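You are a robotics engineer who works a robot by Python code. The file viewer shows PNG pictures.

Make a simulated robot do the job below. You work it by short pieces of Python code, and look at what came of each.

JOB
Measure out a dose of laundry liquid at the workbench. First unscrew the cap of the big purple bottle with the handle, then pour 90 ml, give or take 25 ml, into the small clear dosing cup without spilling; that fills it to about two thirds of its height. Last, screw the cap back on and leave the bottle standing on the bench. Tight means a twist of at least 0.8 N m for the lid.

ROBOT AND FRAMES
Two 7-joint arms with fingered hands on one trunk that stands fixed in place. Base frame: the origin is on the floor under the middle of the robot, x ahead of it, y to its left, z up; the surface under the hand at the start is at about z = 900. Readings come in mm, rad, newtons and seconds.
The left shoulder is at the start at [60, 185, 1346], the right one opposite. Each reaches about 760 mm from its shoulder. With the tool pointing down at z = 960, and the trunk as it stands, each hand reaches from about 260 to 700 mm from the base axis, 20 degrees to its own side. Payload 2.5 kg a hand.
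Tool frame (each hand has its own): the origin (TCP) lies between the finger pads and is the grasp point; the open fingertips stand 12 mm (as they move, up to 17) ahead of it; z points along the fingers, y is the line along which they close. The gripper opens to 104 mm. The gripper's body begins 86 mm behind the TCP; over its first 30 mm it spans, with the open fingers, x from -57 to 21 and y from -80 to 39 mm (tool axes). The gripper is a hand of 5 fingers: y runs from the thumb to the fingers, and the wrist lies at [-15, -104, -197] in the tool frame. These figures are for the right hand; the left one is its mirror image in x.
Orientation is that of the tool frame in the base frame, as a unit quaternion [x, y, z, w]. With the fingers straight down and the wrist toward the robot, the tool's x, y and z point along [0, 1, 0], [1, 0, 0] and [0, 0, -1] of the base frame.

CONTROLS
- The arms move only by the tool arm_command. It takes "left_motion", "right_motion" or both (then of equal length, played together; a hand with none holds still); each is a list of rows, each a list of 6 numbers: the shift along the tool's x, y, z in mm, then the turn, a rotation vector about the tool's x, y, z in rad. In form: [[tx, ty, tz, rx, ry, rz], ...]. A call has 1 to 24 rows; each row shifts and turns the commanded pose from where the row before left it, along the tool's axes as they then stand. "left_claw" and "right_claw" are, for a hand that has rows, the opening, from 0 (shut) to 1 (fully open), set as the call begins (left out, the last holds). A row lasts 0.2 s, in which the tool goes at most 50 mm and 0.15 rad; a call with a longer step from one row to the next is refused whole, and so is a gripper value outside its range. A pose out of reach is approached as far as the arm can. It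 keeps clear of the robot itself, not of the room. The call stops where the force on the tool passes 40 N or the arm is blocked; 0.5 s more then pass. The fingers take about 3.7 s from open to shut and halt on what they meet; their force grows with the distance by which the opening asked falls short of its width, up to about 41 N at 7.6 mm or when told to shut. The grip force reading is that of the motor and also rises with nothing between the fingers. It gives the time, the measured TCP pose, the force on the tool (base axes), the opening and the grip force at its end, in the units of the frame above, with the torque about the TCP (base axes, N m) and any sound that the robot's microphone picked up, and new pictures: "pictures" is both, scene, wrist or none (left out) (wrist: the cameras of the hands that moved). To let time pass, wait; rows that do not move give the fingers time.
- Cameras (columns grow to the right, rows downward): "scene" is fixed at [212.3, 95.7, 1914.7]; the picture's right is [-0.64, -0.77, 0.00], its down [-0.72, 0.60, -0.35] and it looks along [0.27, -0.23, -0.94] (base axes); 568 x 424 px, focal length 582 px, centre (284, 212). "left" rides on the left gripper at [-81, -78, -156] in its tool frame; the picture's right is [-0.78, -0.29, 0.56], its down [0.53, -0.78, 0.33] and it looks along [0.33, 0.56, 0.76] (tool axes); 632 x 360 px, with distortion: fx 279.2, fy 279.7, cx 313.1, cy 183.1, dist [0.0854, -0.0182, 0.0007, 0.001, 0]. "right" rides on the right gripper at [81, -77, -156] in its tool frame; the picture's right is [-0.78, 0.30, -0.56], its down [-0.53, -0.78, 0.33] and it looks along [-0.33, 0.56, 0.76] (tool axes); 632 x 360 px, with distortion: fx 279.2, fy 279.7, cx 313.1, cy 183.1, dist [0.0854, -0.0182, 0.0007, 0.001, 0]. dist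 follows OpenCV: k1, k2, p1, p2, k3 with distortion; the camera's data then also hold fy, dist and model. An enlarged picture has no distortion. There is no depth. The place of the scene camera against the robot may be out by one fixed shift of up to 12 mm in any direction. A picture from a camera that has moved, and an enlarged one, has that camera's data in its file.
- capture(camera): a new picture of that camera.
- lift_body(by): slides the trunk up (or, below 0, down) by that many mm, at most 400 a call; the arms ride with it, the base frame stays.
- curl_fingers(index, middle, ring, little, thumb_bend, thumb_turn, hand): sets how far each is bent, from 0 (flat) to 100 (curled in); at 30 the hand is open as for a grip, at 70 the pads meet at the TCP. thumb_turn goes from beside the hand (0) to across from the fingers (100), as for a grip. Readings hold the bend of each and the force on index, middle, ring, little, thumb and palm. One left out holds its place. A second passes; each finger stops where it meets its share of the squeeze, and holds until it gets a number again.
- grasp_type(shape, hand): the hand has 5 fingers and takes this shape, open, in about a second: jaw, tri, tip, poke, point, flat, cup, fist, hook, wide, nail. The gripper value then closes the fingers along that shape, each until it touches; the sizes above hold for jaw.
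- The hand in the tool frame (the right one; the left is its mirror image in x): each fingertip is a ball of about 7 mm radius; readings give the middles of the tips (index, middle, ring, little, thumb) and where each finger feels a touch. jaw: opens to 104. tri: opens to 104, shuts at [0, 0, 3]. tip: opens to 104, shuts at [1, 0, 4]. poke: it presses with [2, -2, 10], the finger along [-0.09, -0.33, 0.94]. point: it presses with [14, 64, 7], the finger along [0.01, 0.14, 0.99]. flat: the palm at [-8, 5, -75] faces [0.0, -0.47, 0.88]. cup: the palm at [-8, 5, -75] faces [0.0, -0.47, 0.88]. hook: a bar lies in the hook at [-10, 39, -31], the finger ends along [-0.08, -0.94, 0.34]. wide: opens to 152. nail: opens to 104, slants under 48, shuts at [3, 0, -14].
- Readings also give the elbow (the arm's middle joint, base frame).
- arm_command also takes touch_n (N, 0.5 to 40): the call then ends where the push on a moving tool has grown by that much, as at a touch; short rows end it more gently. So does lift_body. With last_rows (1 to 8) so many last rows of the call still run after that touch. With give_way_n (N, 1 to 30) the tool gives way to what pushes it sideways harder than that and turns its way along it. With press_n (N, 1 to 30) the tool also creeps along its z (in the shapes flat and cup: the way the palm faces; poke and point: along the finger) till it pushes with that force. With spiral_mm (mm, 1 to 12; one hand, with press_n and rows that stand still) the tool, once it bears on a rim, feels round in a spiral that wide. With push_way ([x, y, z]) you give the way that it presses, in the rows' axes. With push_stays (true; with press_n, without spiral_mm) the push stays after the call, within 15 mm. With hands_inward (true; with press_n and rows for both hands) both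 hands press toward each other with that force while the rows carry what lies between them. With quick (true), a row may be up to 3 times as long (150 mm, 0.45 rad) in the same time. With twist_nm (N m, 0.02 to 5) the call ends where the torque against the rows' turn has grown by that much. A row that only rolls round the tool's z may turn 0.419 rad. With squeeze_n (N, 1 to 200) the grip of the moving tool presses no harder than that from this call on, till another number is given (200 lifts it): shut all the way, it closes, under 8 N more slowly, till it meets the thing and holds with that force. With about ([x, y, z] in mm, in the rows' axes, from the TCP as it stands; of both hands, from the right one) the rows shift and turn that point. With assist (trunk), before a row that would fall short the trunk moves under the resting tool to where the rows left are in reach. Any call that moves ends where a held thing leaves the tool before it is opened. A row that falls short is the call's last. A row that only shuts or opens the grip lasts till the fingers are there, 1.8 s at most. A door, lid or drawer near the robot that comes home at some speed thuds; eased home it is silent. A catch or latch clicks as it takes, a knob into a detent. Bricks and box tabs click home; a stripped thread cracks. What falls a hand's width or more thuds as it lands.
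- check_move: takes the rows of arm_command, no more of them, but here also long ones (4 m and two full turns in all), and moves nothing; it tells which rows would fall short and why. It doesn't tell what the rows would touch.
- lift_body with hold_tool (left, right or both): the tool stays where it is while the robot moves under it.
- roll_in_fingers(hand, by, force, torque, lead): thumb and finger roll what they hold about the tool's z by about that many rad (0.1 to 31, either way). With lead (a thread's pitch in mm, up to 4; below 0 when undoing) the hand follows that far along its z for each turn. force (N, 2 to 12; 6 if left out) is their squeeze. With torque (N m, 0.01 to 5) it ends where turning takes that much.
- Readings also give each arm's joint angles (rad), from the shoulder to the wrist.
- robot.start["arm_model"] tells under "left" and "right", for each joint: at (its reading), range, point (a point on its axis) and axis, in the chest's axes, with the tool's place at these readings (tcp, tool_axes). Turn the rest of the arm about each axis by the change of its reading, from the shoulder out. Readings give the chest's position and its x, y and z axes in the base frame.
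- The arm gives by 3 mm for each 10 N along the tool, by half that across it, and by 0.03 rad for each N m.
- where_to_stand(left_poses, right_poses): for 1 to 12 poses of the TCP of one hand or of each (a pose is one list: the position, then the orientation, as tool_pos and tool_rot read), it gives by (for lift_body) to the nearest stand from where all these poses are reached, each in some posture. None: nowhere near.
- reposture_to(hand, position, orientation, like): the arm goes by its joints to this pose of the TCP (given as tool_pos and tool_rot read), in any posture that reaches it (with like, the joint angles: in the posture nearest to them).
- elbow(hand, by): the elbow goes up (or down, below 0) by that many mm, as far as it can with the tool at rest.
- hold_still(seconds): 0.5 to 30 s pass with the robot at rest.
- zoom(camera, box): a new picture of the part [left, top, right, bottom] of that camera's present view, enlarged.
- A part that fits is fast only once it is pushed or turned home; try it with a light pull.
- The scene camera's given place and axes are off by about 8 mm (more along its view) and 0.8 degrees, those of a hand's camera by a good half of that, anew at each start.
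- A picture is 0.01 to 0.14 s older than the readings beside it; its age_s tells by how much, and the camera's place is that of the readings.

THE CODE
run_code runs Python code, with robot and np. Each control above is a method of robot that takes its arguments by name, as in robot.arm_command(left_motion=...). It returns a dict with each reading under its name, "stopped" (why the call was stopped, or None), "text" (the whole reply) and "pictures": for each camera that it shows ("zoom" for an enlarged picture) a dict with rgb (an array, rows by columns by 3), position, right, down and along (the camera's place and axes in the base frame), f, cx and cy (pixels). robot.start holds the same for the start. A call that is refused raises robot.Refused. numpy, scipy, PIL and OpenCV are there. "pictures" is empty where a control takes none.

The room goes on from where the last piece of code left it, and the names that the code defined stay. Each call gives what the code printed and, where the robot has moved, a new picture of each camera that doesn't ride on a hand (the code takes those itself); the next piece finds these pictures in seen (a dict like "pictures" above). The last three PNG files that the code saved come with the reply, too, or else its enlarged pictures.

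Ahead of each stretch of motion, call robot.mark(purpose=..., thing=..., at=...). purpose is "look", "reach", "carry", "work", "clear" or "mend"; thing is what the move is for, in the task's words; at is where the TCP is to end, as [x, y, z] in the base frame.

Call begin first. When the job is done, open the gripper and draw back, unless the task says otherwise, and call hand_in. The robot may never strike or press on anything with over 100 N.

Request:
begin()

```text
The code runs in /workdir/runs/start0.
clock: 0.0
left_tool_pos: [512.4, 191.9, 1296.8]
left_tool_rot: [0.707, 0.707, 0.0, 0.0]
left_force: [0.2, 0.0, 0.4]
left_moment: [-0.02, 0.01, 0.01]
left_finger_gap: 103.7
left_grasp_force: 0.0
left_shape: jaw
left_bend: [30.0, 30.0, 30.0, 30.0, 30.0, 97.0]
left_finger forces: [0.1, 0.0, 0.1, 0.1, 0.0, 0.0]
left_fingertips: [[-6.2, 58.1, 3.4], [11.6, 59.1, 3.9], [27.7, 59.8, -0.5], [43.0, 57.6, -19.5], [0.2, -58.7, 2.2]]
left_joint angles: [1.328, 0.649, -0.63, 1.705, 0.911, -1.89, 0.613]
left_elbow: [278.0, 342.2, 1308.4]
right_tool_pos: [426.2, -183.9, 1401.8]
right_tool_rot: [0.707, 0.707, 0.0, 0.0]
right_force: [0.1, -0.7, -0.3]
right_moment: [0.01, 0.0, 0.0]
right_finger_gap: 104.0
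right_grasp_force: 0.2
right_shape: jaw
right_bend: [30.0, 30.0, 30.0, 30.0, 30.0, 97.0]
right_finger forces: [0.0, 0.1, 0.0, 0.1, 0.1, 0.0]
right_fingertips: [[6.5, 58.0, 2.8], [-11.4, 58.7, 3.4], [-27.6, 58.9, 0.6], [-42.9, 57.2, -18.6], [-0.9, -59.1, 2.4]]
right_joint angles: [1.847, 0.787, -0.901, 1.778, -1.761, 2.007, -2.279]
right_elbow: [249.9, -366.5, 1413.3]
trunk travel left (down, up): [-741.0, 199.0]
chest position: [0.9, 0.7, 1345.8]
chest axes: [[1.0, 0.0, 0.0], [0.0, 1.0, 0.0], [0.0, 0.0, 1.0]]
at 0 s; pictures: scene
```

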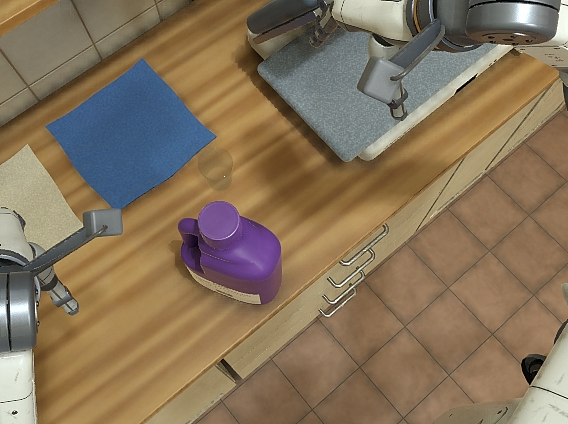

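```python
import numpy as np, cv2, json
from PIL import Image
print({k:(v if k not in('pictures','text') else None) for k,v in robot.start.items()})
def save(p,name,scale=1):
    im=Image.fromarray(p['rgb'])
    if scale!=1: im=im.resize((int(im.width*scale),int(im.height*scale)),Image.LANCZOS)
    im.save(name)
z1=robot.zoom(camera='scene',box=[160,130,320,320])
p=z1['pictures']['zoom']; print({k:v for k,v in p.items() if k!='rgb'},p['rgb'].shape)
save(p,'z1.png',2)
l0=robot.capture(camera='left')['pictures']['left']; r0=robot.capture(camera='right')['pictures']['right']
save(l0,'l0.png',2); save(r0,'r0.png',2)
print({k:v for k,v in l0.items() if k!='rgb'});print({k:v for k,v in r0.items() if k!='rgb'})
s0=robot.start['pictures']['scene'];print({k:v for k,v in s0.items() if k!='rgb'})
```

```text
{'stopped': None, 'text': None, 'clock': 0.0, 'left_tool_pos': [512.4, 191.9, 1296.8], 'left_tool_rot': [0.707, 0.707, 0.0, 0.0], 'left_force': [0.2, 0.0, 0.4], 'left_moment': [-0.02, 0.01, 0.01], 'left_finger_gap': 103.7, 'left_grasp_force': 0.0, 'left_shape': 'jaw', 'left_bend': [30.0, 30.0, 30.0, 30.0, 30.0, 97.0], 'left_finger forces': [0.1, 0.0, 0.1, 0.1, 0.0, 0.0], 'left_fingertips': [[-6.2, 58.1, 3.4], [11.6, 59.1, 3.9], [27.7, 59.8, -0.5], [43.0, 57.6, -19.5], [0.2, -58.7, 2.2]], 'left_joint angles': [1.328, 0.649, -0.63, 1.705, 0.911, -1.89, 0.613], 'left_elbow': [278.0, 342.2, 1308.4], 'right_tool_pos': [426.2, -183.9, 1401.8], 'right_tool_rot': [0.707, 0.707, 0.0, 0.0], 'right_force': [0.1, -0.7, -0.3], 'right_moment': [0.01, 0.0, 0.0], 'right_finger_gap': 104.0, 'right_grasp_force': 0.2, 'right_shape': 'jaw', 'right_bend': [30.0, 30.0, 30.0, 30.0, 30.0, 97.0], 'right_finger forces': [0.0, 0.1, 0.0, 0.1, 0.1, 0.0], 'right_fingertips': [[6.5, 58.0, 2.8], [-11.4, 58.7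, 3.4], [-27.6, 58.9, 0.6], [-42.9, 57.2, -18.6], [-0.9, -59.1, 2.4]], 'right_joint angles': [1.847, 0.787, -0.901, 1.778, -1.761, 2.007, -2.279], 'right_elbow': [249.9, -366.5, 1413.3], 'trunk travel left (down, up)': [-741.0, 199.0], 'chest position': [0.9, 0.7, 1345.8], 'chest axes': [[1.0, 0.0, 0.0], [0.0, 1.0, 0.0], [0.0, 0.0, 1.0]], 'pictures': None, 'arm_model': {'left': {'at': [1.32907, 0.64961, -0.62971, 1.70571, 0.91176, -1.89089, 0.61331], 'range': [[-1.15192, 2.96706], [-0.40143, 2.56563], [-2.56563, 2.56563], [0.03491, 2.51327], [-2.86234, 2.86234], [-2.00713, 2.00713], [-3.00197, 3.00197]], 'point': [[60.0, 126.2, 0.0], [60.0, 185.0, 0.0], [122.6, 234.0, -15.4], [279.5, 338.9, -37.5], [332.1, 304.2, 20.4], [408.2, 207.7, 147.5], [441.3, 207.7, 103.6]], 'axis': [[0.0, -1.0, 0.0], [0.2394, 0.0, 0.9709], [-0.7731, -0.6049, 0.1906], [0.3337, -0.6435, -0.6889], [-0.4304, 0.5461, -0.7187], [-0.4588, -0.8181, -0.3469], [-0.6025, -0.0006, 0.7981]], 'slides': [False, False, False, False, False, False, False], 'tcp': [512.8, 192.8, -49.7], 'tool_axes': [[-0.0008, 1.0, 0.0002], [1.0, 0.0008, 0.0008], [0.0008, 0.0002, -1.0]]}, 'right': {'at': [1.84638, 0.78645, -0.90024, 1.77832, -1.76174, 2.00765, -2.2801], 'range': [[-1.15192, 2.96706], [-0.40143, 2.56563], [-2.56563, 2.56563], [0.03491, 2.51327], [-2.86234, 2.86234], [-2.00713, 2.00713], [-3.00197, 3.00197]], 'point': [[60.0, -126.2, 0.0], [60.0, -185.0, 0.0], [115.0, -242.3, 15.6], [250.8, -365.1, 66.9], [283.6, -319.4, 131.4], [322.0, -197.9, 253.9], [355.0, -197.9, 210.0]], 'axis': [[0.0, -1.0, 0.0], [0.2721, 0.0, -0.9623], [0.6797, -0.7078, 0.1922], [-0.6364, -0.4389, 0.6343], [0.2167, 0.6874, 0.6932], [-0.606, 0.6514, -0.4565], [0.6018, 0.0001, -0.7987]], 'slides': [False, False, False, False, False, False, False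], 'tcp': [426.4, -182.9, 56.7], 'tool_axes': [[0.0001, 1.0, 0.0002], [1.0, -0.0001, 0.0], [0.0, 0.0002, -1.0]]}}}
{'position': array([ 212.3,   95.7, 1914.7]), 'right': array([-0.6404, -0.7681,  0.    ]), 'down': array([-0.7184,  0.599 , -0.3537]), 'along': array([ 0.2716, -0.2265, -0.9354]), 'f': 1299.8, 'cx': 382.2, 'cy': 183.0, 'age_s': 0.101} (424, 568, 3)
{'position': array([ 434.2,  111.9, 1451.4]), 'right': array([-0.2949, -0.7767, -0.5566]), 'down': array([-0.778 ,  0.5334, -0.3321]), 'along': array([ 0.5548,  0.3351, -0.7616]), 'f': 279.2, 'cx': 313.1, 'cy': 183.1, 'fy': 279.7, 'dist': array([ 0.0854, -0.0182,  0.0007,  0.001 ,  0.    ]), 'model': 'radial', 'age_s': 0.087}
{'position': array([ 349.2, -102.7, 1558.1]), 'right': array([ 0.2964, -0.7766,  0.5559]), 'down': array([-0.7765, -0.5348, -0.3332]), 'along': array([ 0.5561, -0.3327, -0.7616]), 'f': 279.2, 'cx': 313.1, 'cy': 183.1, 'fy': 279.7, 'dist': array([ 0.0854, -0.0182,  0.0007,  0.001 ,  0.    ]), 'model': 'radial', 'age_s': 0.088}
{'position': array([ 212.3,   95.7, 1914.7]), 'right': array([-0.6404, -0.7681,  0.    ]), 'down': array([-0.7184,  0.599 , -0.3537]), 'along': array([ 0.2716, -0.2265, -0.9354]), 'f': 582.5, 'cx': 284.0, 'cy': 212.0, 'age_s': 0.101}
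at 0 s; pictures: z1.png, l0.png, r0.png
```

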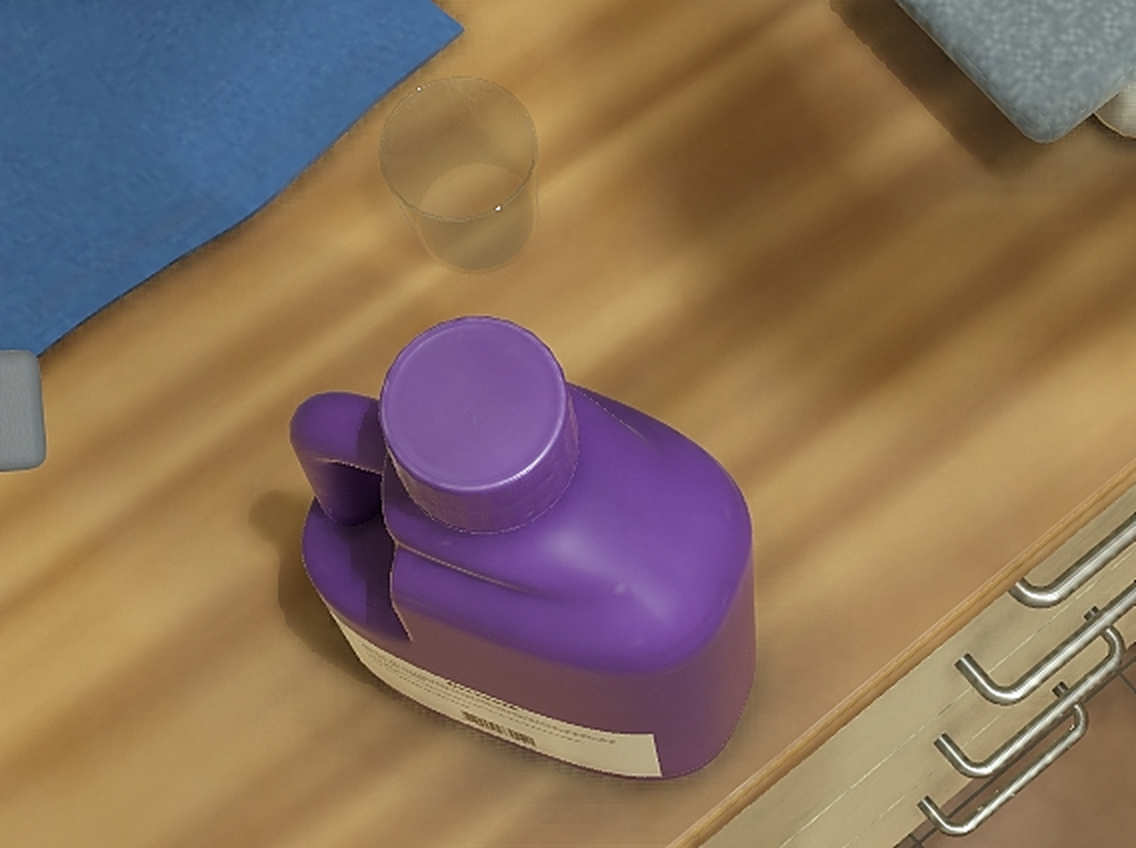

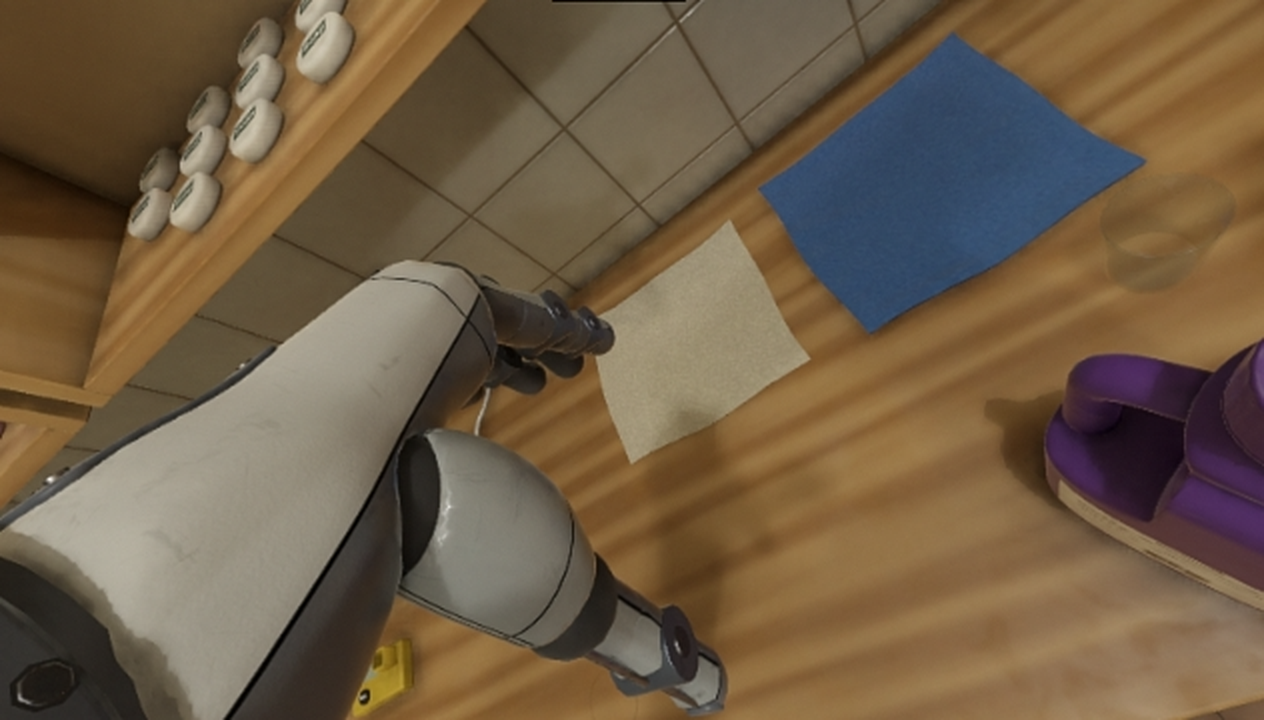

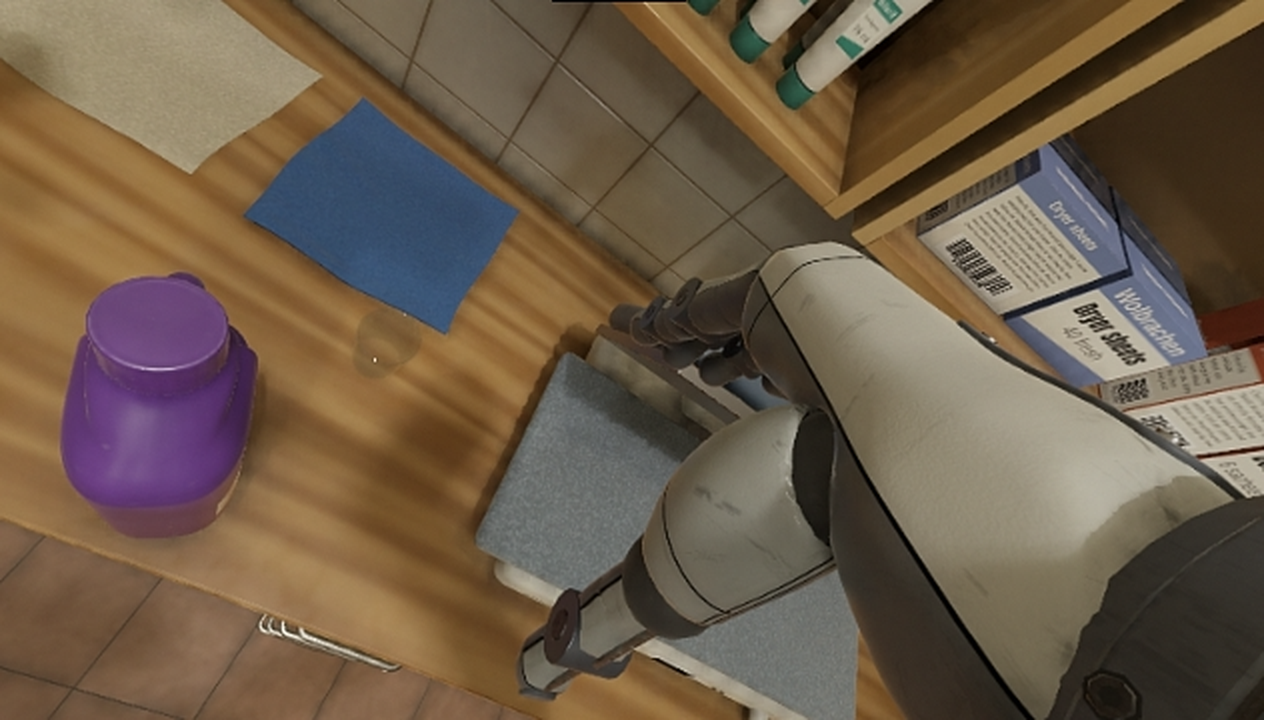

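```python
from scipy.spatial.transform import Rotation as Rot
from scipy.optimize import least_squares
def ray(p,u,v):
    x=(u-p['cx'])/p['f']; y=(v-p['cy'])/p.get('fy',p['f'])
    if 'dist' in p and p['dist'] is not None:
        K=np.array([[p['f'],0,p['cx']],[0,p['fy'],p['cy']],[0,0,1]])
        x,y=cv2.undistortPoints(np.array([[[u,v]]],float),K,np.array(p['dist']))[0,0]
    d=p['along']+x*p['right']+y*p['down']
    return np.array(p['position'],float),d/np.linalg.norm(d)
def proj(p,X):
    X=np.atleast_2d(X)-p['position']
    z=X@p['along']; x=X@p['right']/z; y=X@p['down']/z
    if 'dist' in p and p['dist'] is not None:
        k1,k2,p1,p2,k3=p['dist']; r2=x*x+y*y; g=1+k1*r2+k2*r2*r2+k3*r2**3
        x,y=x*g+2*p1*x*y+p2*(r2+2*x*x), y*g+p1*(r2+2*y*y)+2*p2*x*y
    return np.stack([p['cx']+p['f']*x,p['cy']+p.get('fy',p['f'])*y],1)
def onz(p,u,v,z):
    o,d=ray(p,u,v); return o+d*(z-o[2])/d[2]
def tri(obs):
    A=np.zeros((3,3));b=np.zeros(3);R=[ray(*o) for o in obs]
    for o,d in R:
        M=np.eye(3)-np.outer(d,d);A+=M;b+=M@o
    X=np.linalg.solve(A,b)
    return X,[float(np.linalg.norm(np.cross(X-o,d))) for o,d in R]
def zoom(cam,box,name=None,scale=2):
    p=robot.zoom(camera=cam,box=box)['pictures']['zoom']
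    if name: save(p,name,scale)
    return p
np.set_printoptions(precision=3,suppress=True)
zs=zoom('scene',[165,190,305,310],'zs.png')
zr=zoom('right',[10,120,250,280],'zr.png')
zl=zoom('left',[420,60,632,320],'zl.png')
for p in (zs,zr,zl): print(p['rgb'].shape,{k:v for k,v in p.items() if k!='rgb'})
```

```text
(424, 568, 3) {'position': array([ 212.3,   95.7, 1914.7]), 'right': array([-0.64 , -0.768,  0.   ]), 'down': array([-0.718,  0.599, -0.354]), 'along': array([ 0.272, -0.227, -0.935]), 'f': 2058.0, 'cx': 457.1, 'cy': 77.7, 'age_s': 0.101}
(357, 632, 3) {'position': array([ 349.2, -102.7, 1558.1]), 'right': array([ 0.296, -0.777,  0.556]), 'down': array([-0.776, -0.535, -0.333]), 'along': array([ 0.556, -0.333, -0.762]), 'f': 632.1, 'cx': 708.3, 'cy': 141.5, 'age_s': 0.088}
(357, 632, 3) {'position': array([ 434.2,  111.9, 1451.4]), 'right': array([-0.295, -0.777, -0.557]), 'down': array([-0.778,  0.533, -0.332]), 'along': array([ 0.555,  0.335, -0.762]), 'f': 395.3, 'cx': 188.1, 'cy': 169.5, 'age_s': 0.087}
at 0 s; pictures: zs.png, zr.png, zl.png
```

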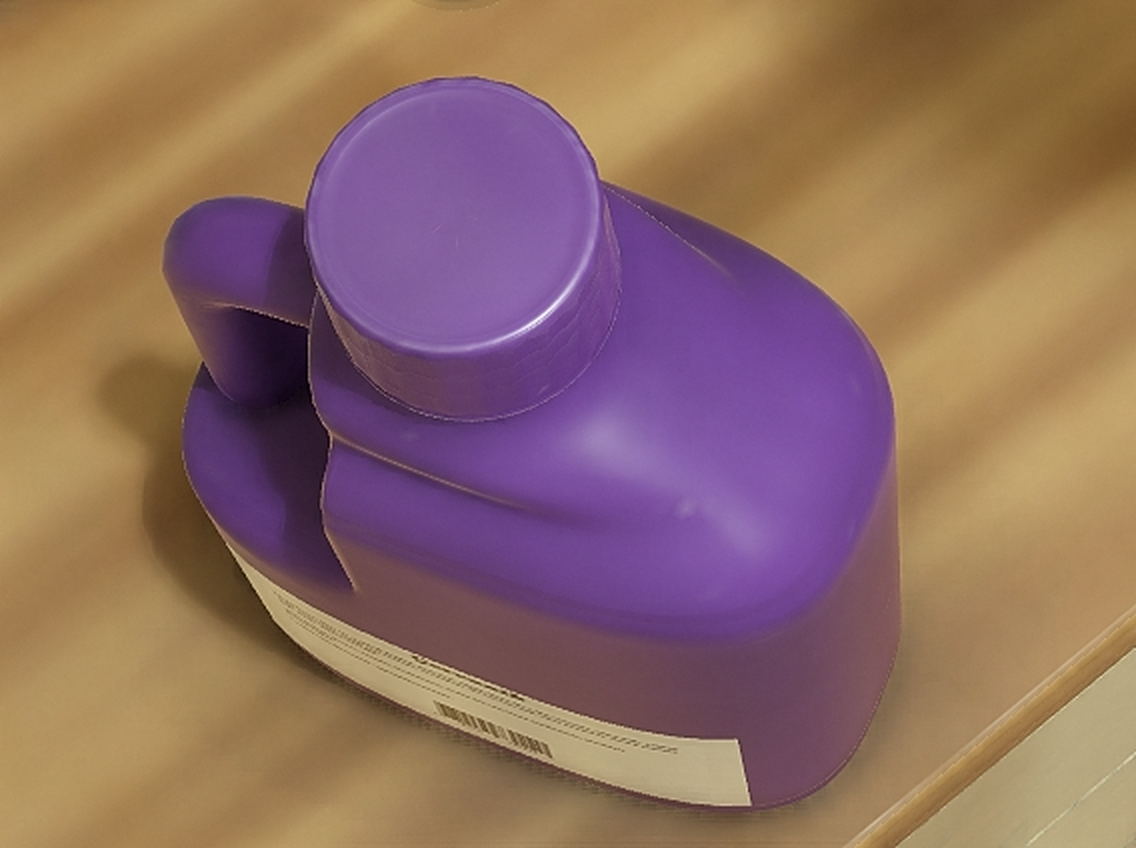

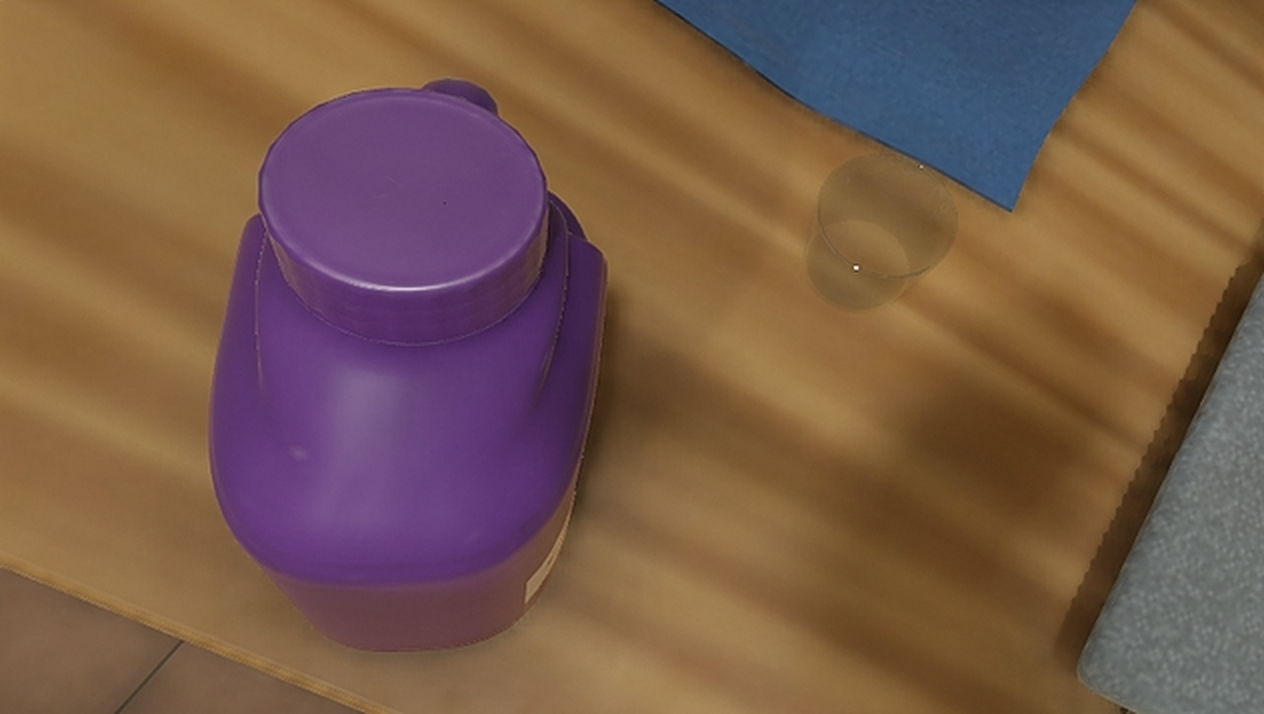

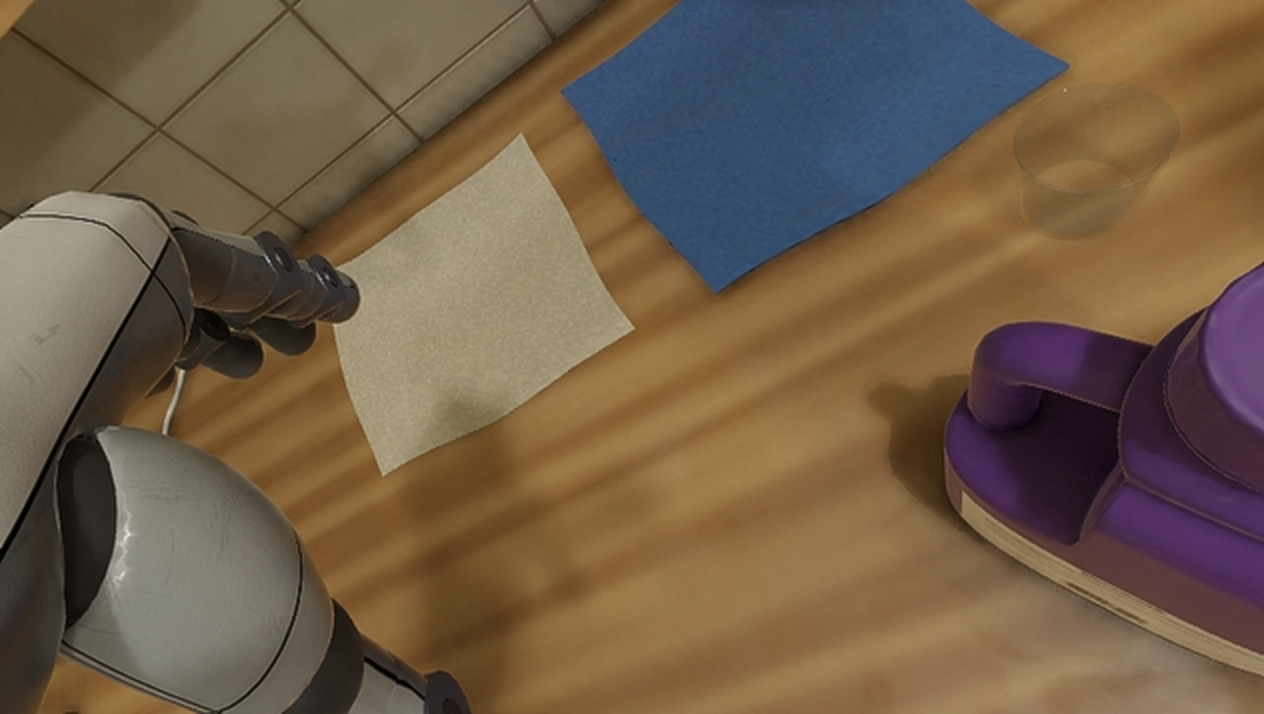

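```python
z1p=z1['pictures']['zoom']
def H(p,U,V): return (p,U/2,V/2)
print('blue corner R',tri([H(z1p,464,29),H(zr,1011,211),H(zl,1070,66)]))
print('blue corner R hands',tri([H(zr,1011,211),H(zl,1070,66)]))
print('blue far R',tri([(s0,143,58),H(l0,953,33),H(r0,518,212)]))
print('blue far L',tri([(s0,46,127),H(l0,759,188),H(r0,364,98)]))
print('blue near L',tri([H(l0,872,334),H(r0,245,215)]))
print('beige far R',tri([(s0,28,144),H(l0,731,220),H(r0,323,76)]))
print('cap top',tri([H(zs,455,215),H(zr,403,189)]))
print('cup rim',tri([H(z1p,458,148),H(zr,888,215),H(zl,1097,138)]))
print('cup bottom',tri([H(z1p,476,218),H(zr,858,265),H(zl,1075,199)]))
print('handle top corner',tri([H(zs,215,245),H(zl,1015,348)]))
print('handle top corner r',tri([H(zs,215,245),H(zl,1015,348),H(zr,460,95)]))
print('notch',tri([H(zs,356,590),H(zl,1078,542)]))
print('notch top',tri([H(zs,332,432),H(zl,1122,468)]))
for pt in [(568,440),(140,424),(300,292),(560,75)]: print(onz(s0,*pt,900))
```

```text
blue corner R (array([ 703.884, -142.28 ,  912.854]), [4.830100153010874, 2.451978941325527, 2.556146545666669])
blue corner R hands (array([ 702.382, -139.798,  913.264]), [0.4959529894350104, 0.4959529894348006])
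blue far R (array([ 946.122, -136.871,  908.915]), [5.1953986919743835, 1.6784878781755956, 3.681707654790052])
blue far L (array([934.191,  98.864, 913.954]), [3.2902024988356486, 3.03597398609717, 0.8500603483184266])
blue near L (array([694.21 ,  94.285, 915.024]), [2.765402043297512, 2.7654020432975455])
beige far R (array([924.602, 145.507, 911.083]), [4.25221016672, 3.9940493888516797, 1.1240085943226898])
cap top (array([ 462.467,   -4.058, 1204.84 ]), [0.8475826088350994, 0.847582608835192])
cup rim (array([628.43 , -91.995, 982.874]), [4.465845356398633, 1.5442353981636188, 3.4333882911736606])
cup bottom (array([631.3  , -92.663, 910.384]), [4.265385448990815, 1.6543184225444838, 2.743581953208921])
handle top corner (array([ 527.009,   25.565, 1094.393]), [3.08068489708654, 3.0806848970865937])
handle top corner r (array([ 522.79 ,   28.474, 1111.705]), [3.413958755233936, 4.0109822361993634, 2.5258046478956433])
notch (array([ 463.022,   44.83 , 1048.623]), [1.9170633975297813, 1.9170633975298066])
notch top (array([ 472.778,   32.501, 1115.259]), [1.8152259856279305, 1.815225985627875])
[ -91.798 -250.644  900.   ]
[372.928 268.662 900.   ]
[372.496 -74.794 900.   ]
[ 375.574 -775.06   900.   ]
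at 0 s; pictures: none, as the robot has not moved
```

```python
cs=zoom('scene',[170,125,265,196],'cs.png')
cr=zoom('right',[150,140,256,200],'cr.png')
cl=zoom('left',[500,70,632,150],'cl.png')
```

```text
at 0 s; pictures: cs.png, cr.png, cl.png
```

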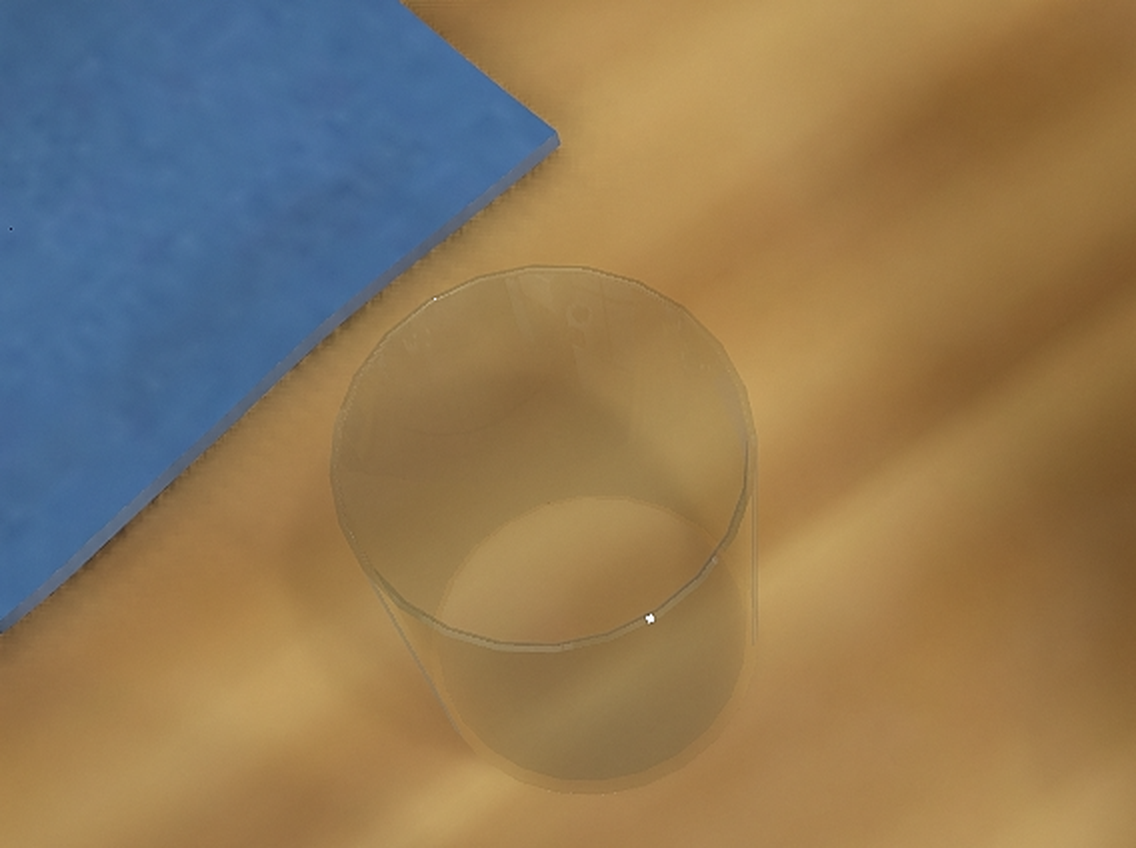

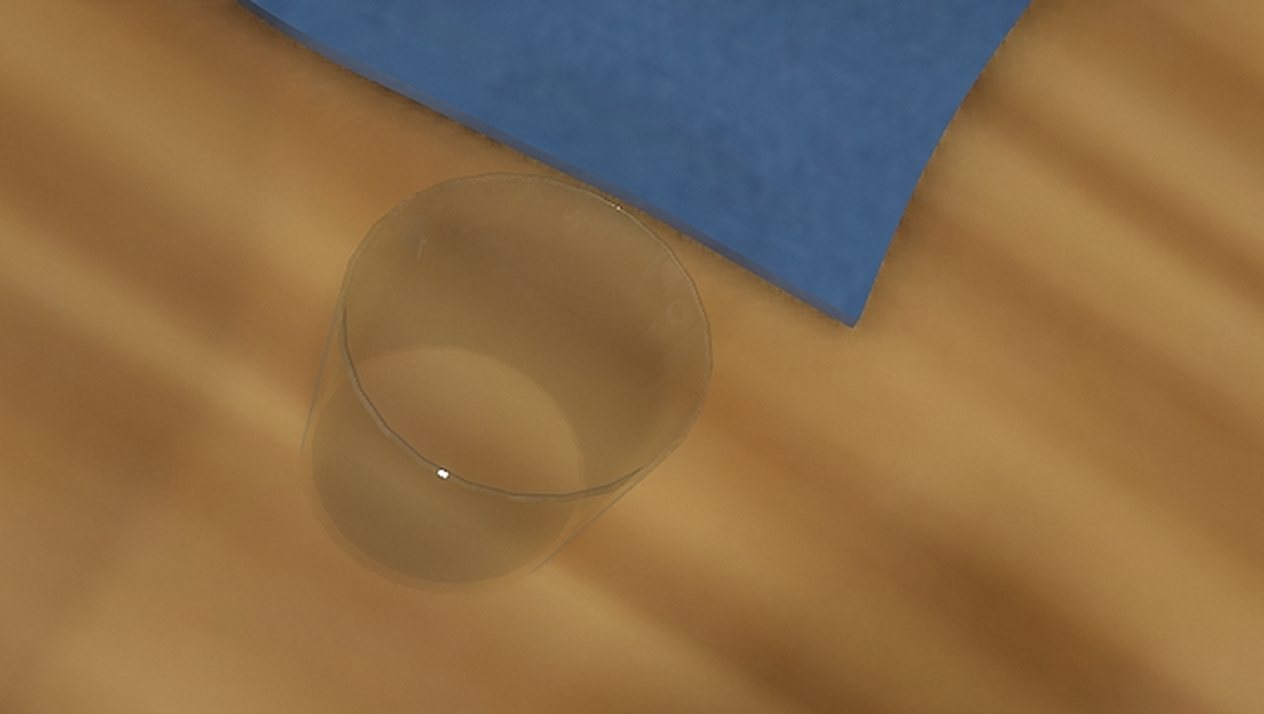

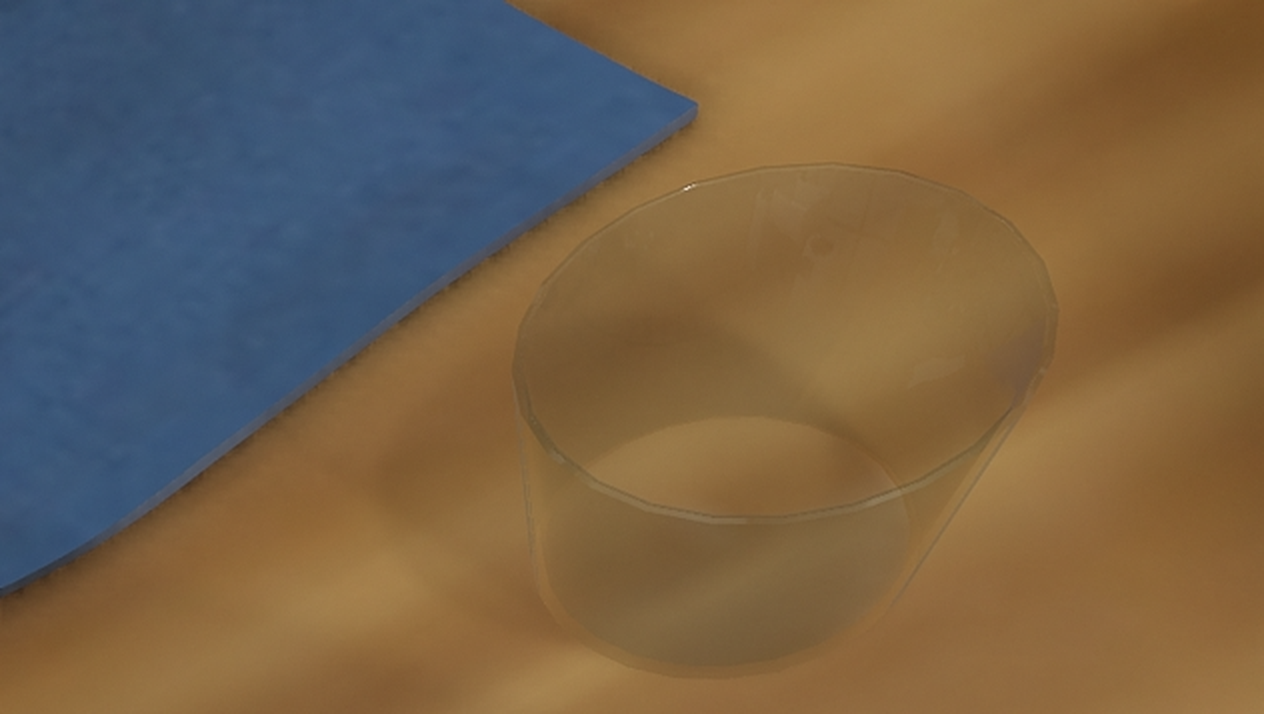

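```python
hl=zoom('left',[490,165,632,310],'hl.png')
hr=zoom('right',[20,130,140,275],'hr.png')
ws=zoom('scene',[0,0,568,424],'ws.png')
```

```text
at 0 s; pictures: hl.png, hr.png, ws.png
```

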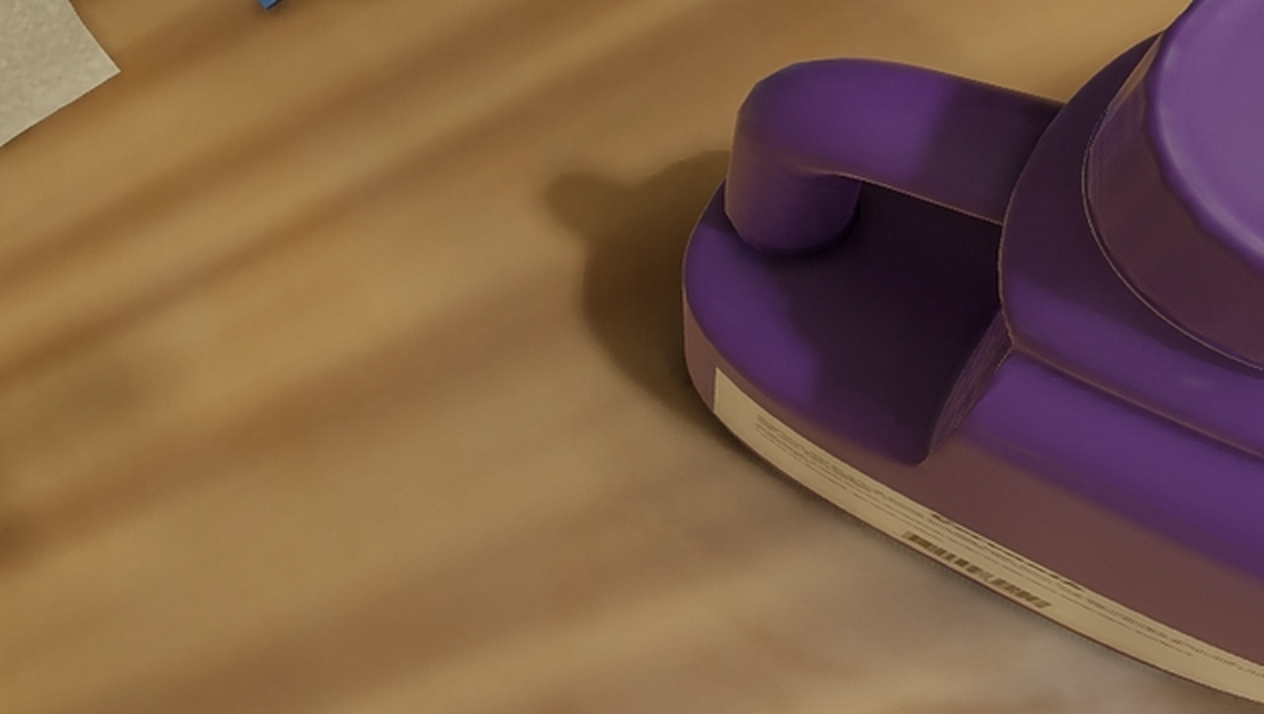

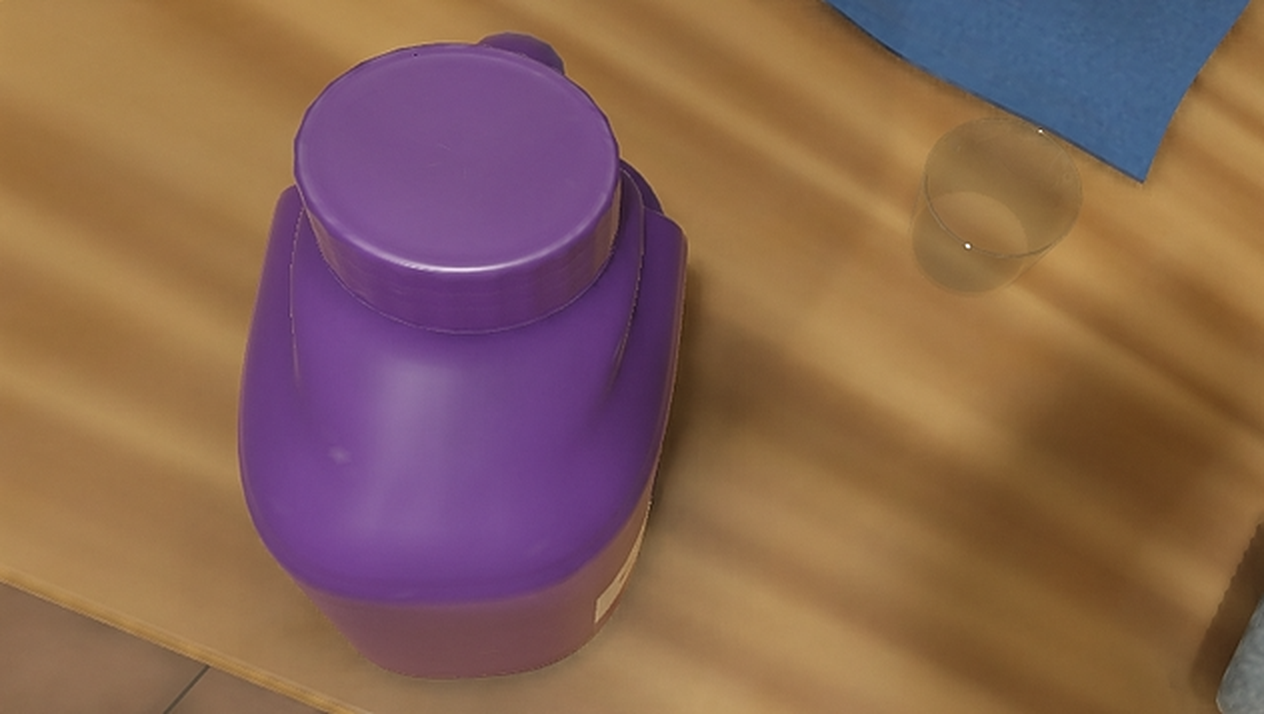

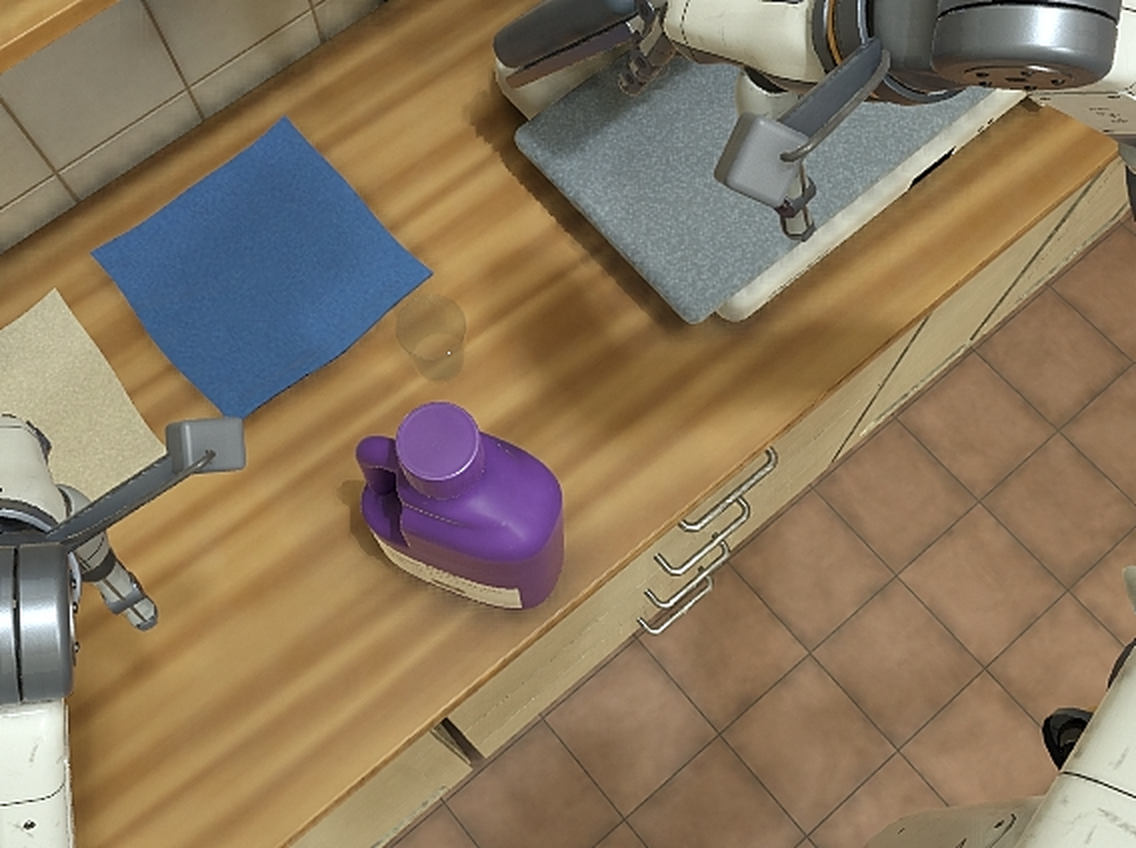

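```python
from PIL import ImageDraw
base={'scene':s0,'left':l0,'right':r0}
LM={'bFR':[946,-137,909],'bFL':[934,99,914],'bNL':[694,94,915],'gFR':[924,145,911],'gNR':tri([H(l0,809,357),H(r0,192,174)])[0]}
crops={}
def zoom_at(cam,X,basep,w=None):
    u,v=proj(basep,X)[0]; Hh,W=basep['rgb'].shape[:2]
    w=w or W/5; h=w*Hh/W
    l=min(max(u-w/2,0),W-w); t=min(max(v-h/2,0),Hh-h)
    return zoom(cam,[float(l),float(t),float(l+w),float(t+h)])
def crop(p,X,s=200):
    u,v=proj(p,X)[0]; Hh,W=p['rgb'].shape[:2]
    l=int(min(max(u-s/2,0),W-s)); t=int(min(max(v-s/2,0),Hh-s))
    q=dict(p); q['rgb']=p['rgb'][t:t+s,l:l+s]; q['cx']=p['cx']-l; q['cy']=p['cy']-t
    return q
M=Image.new('RGB',(1000,600))
for i,(n,X) in enumerate(LM.items()):
    for j,c in enumerate(base):
        q=crop(zoom_at(c,X,base[c]),X); crops[n,c]=q
        M.paste(Image.fromarray(q['rgb']),(200*i,200*j))
M.save('m.png')
ft=zoom('scene',[20,260,115,331],'ft1.png'); ft2=zoom('scene',[290,10,440,130],'ft2.png')
```

```text
at 0 s; pictures: m.png, ft1.png, ft2.png
```

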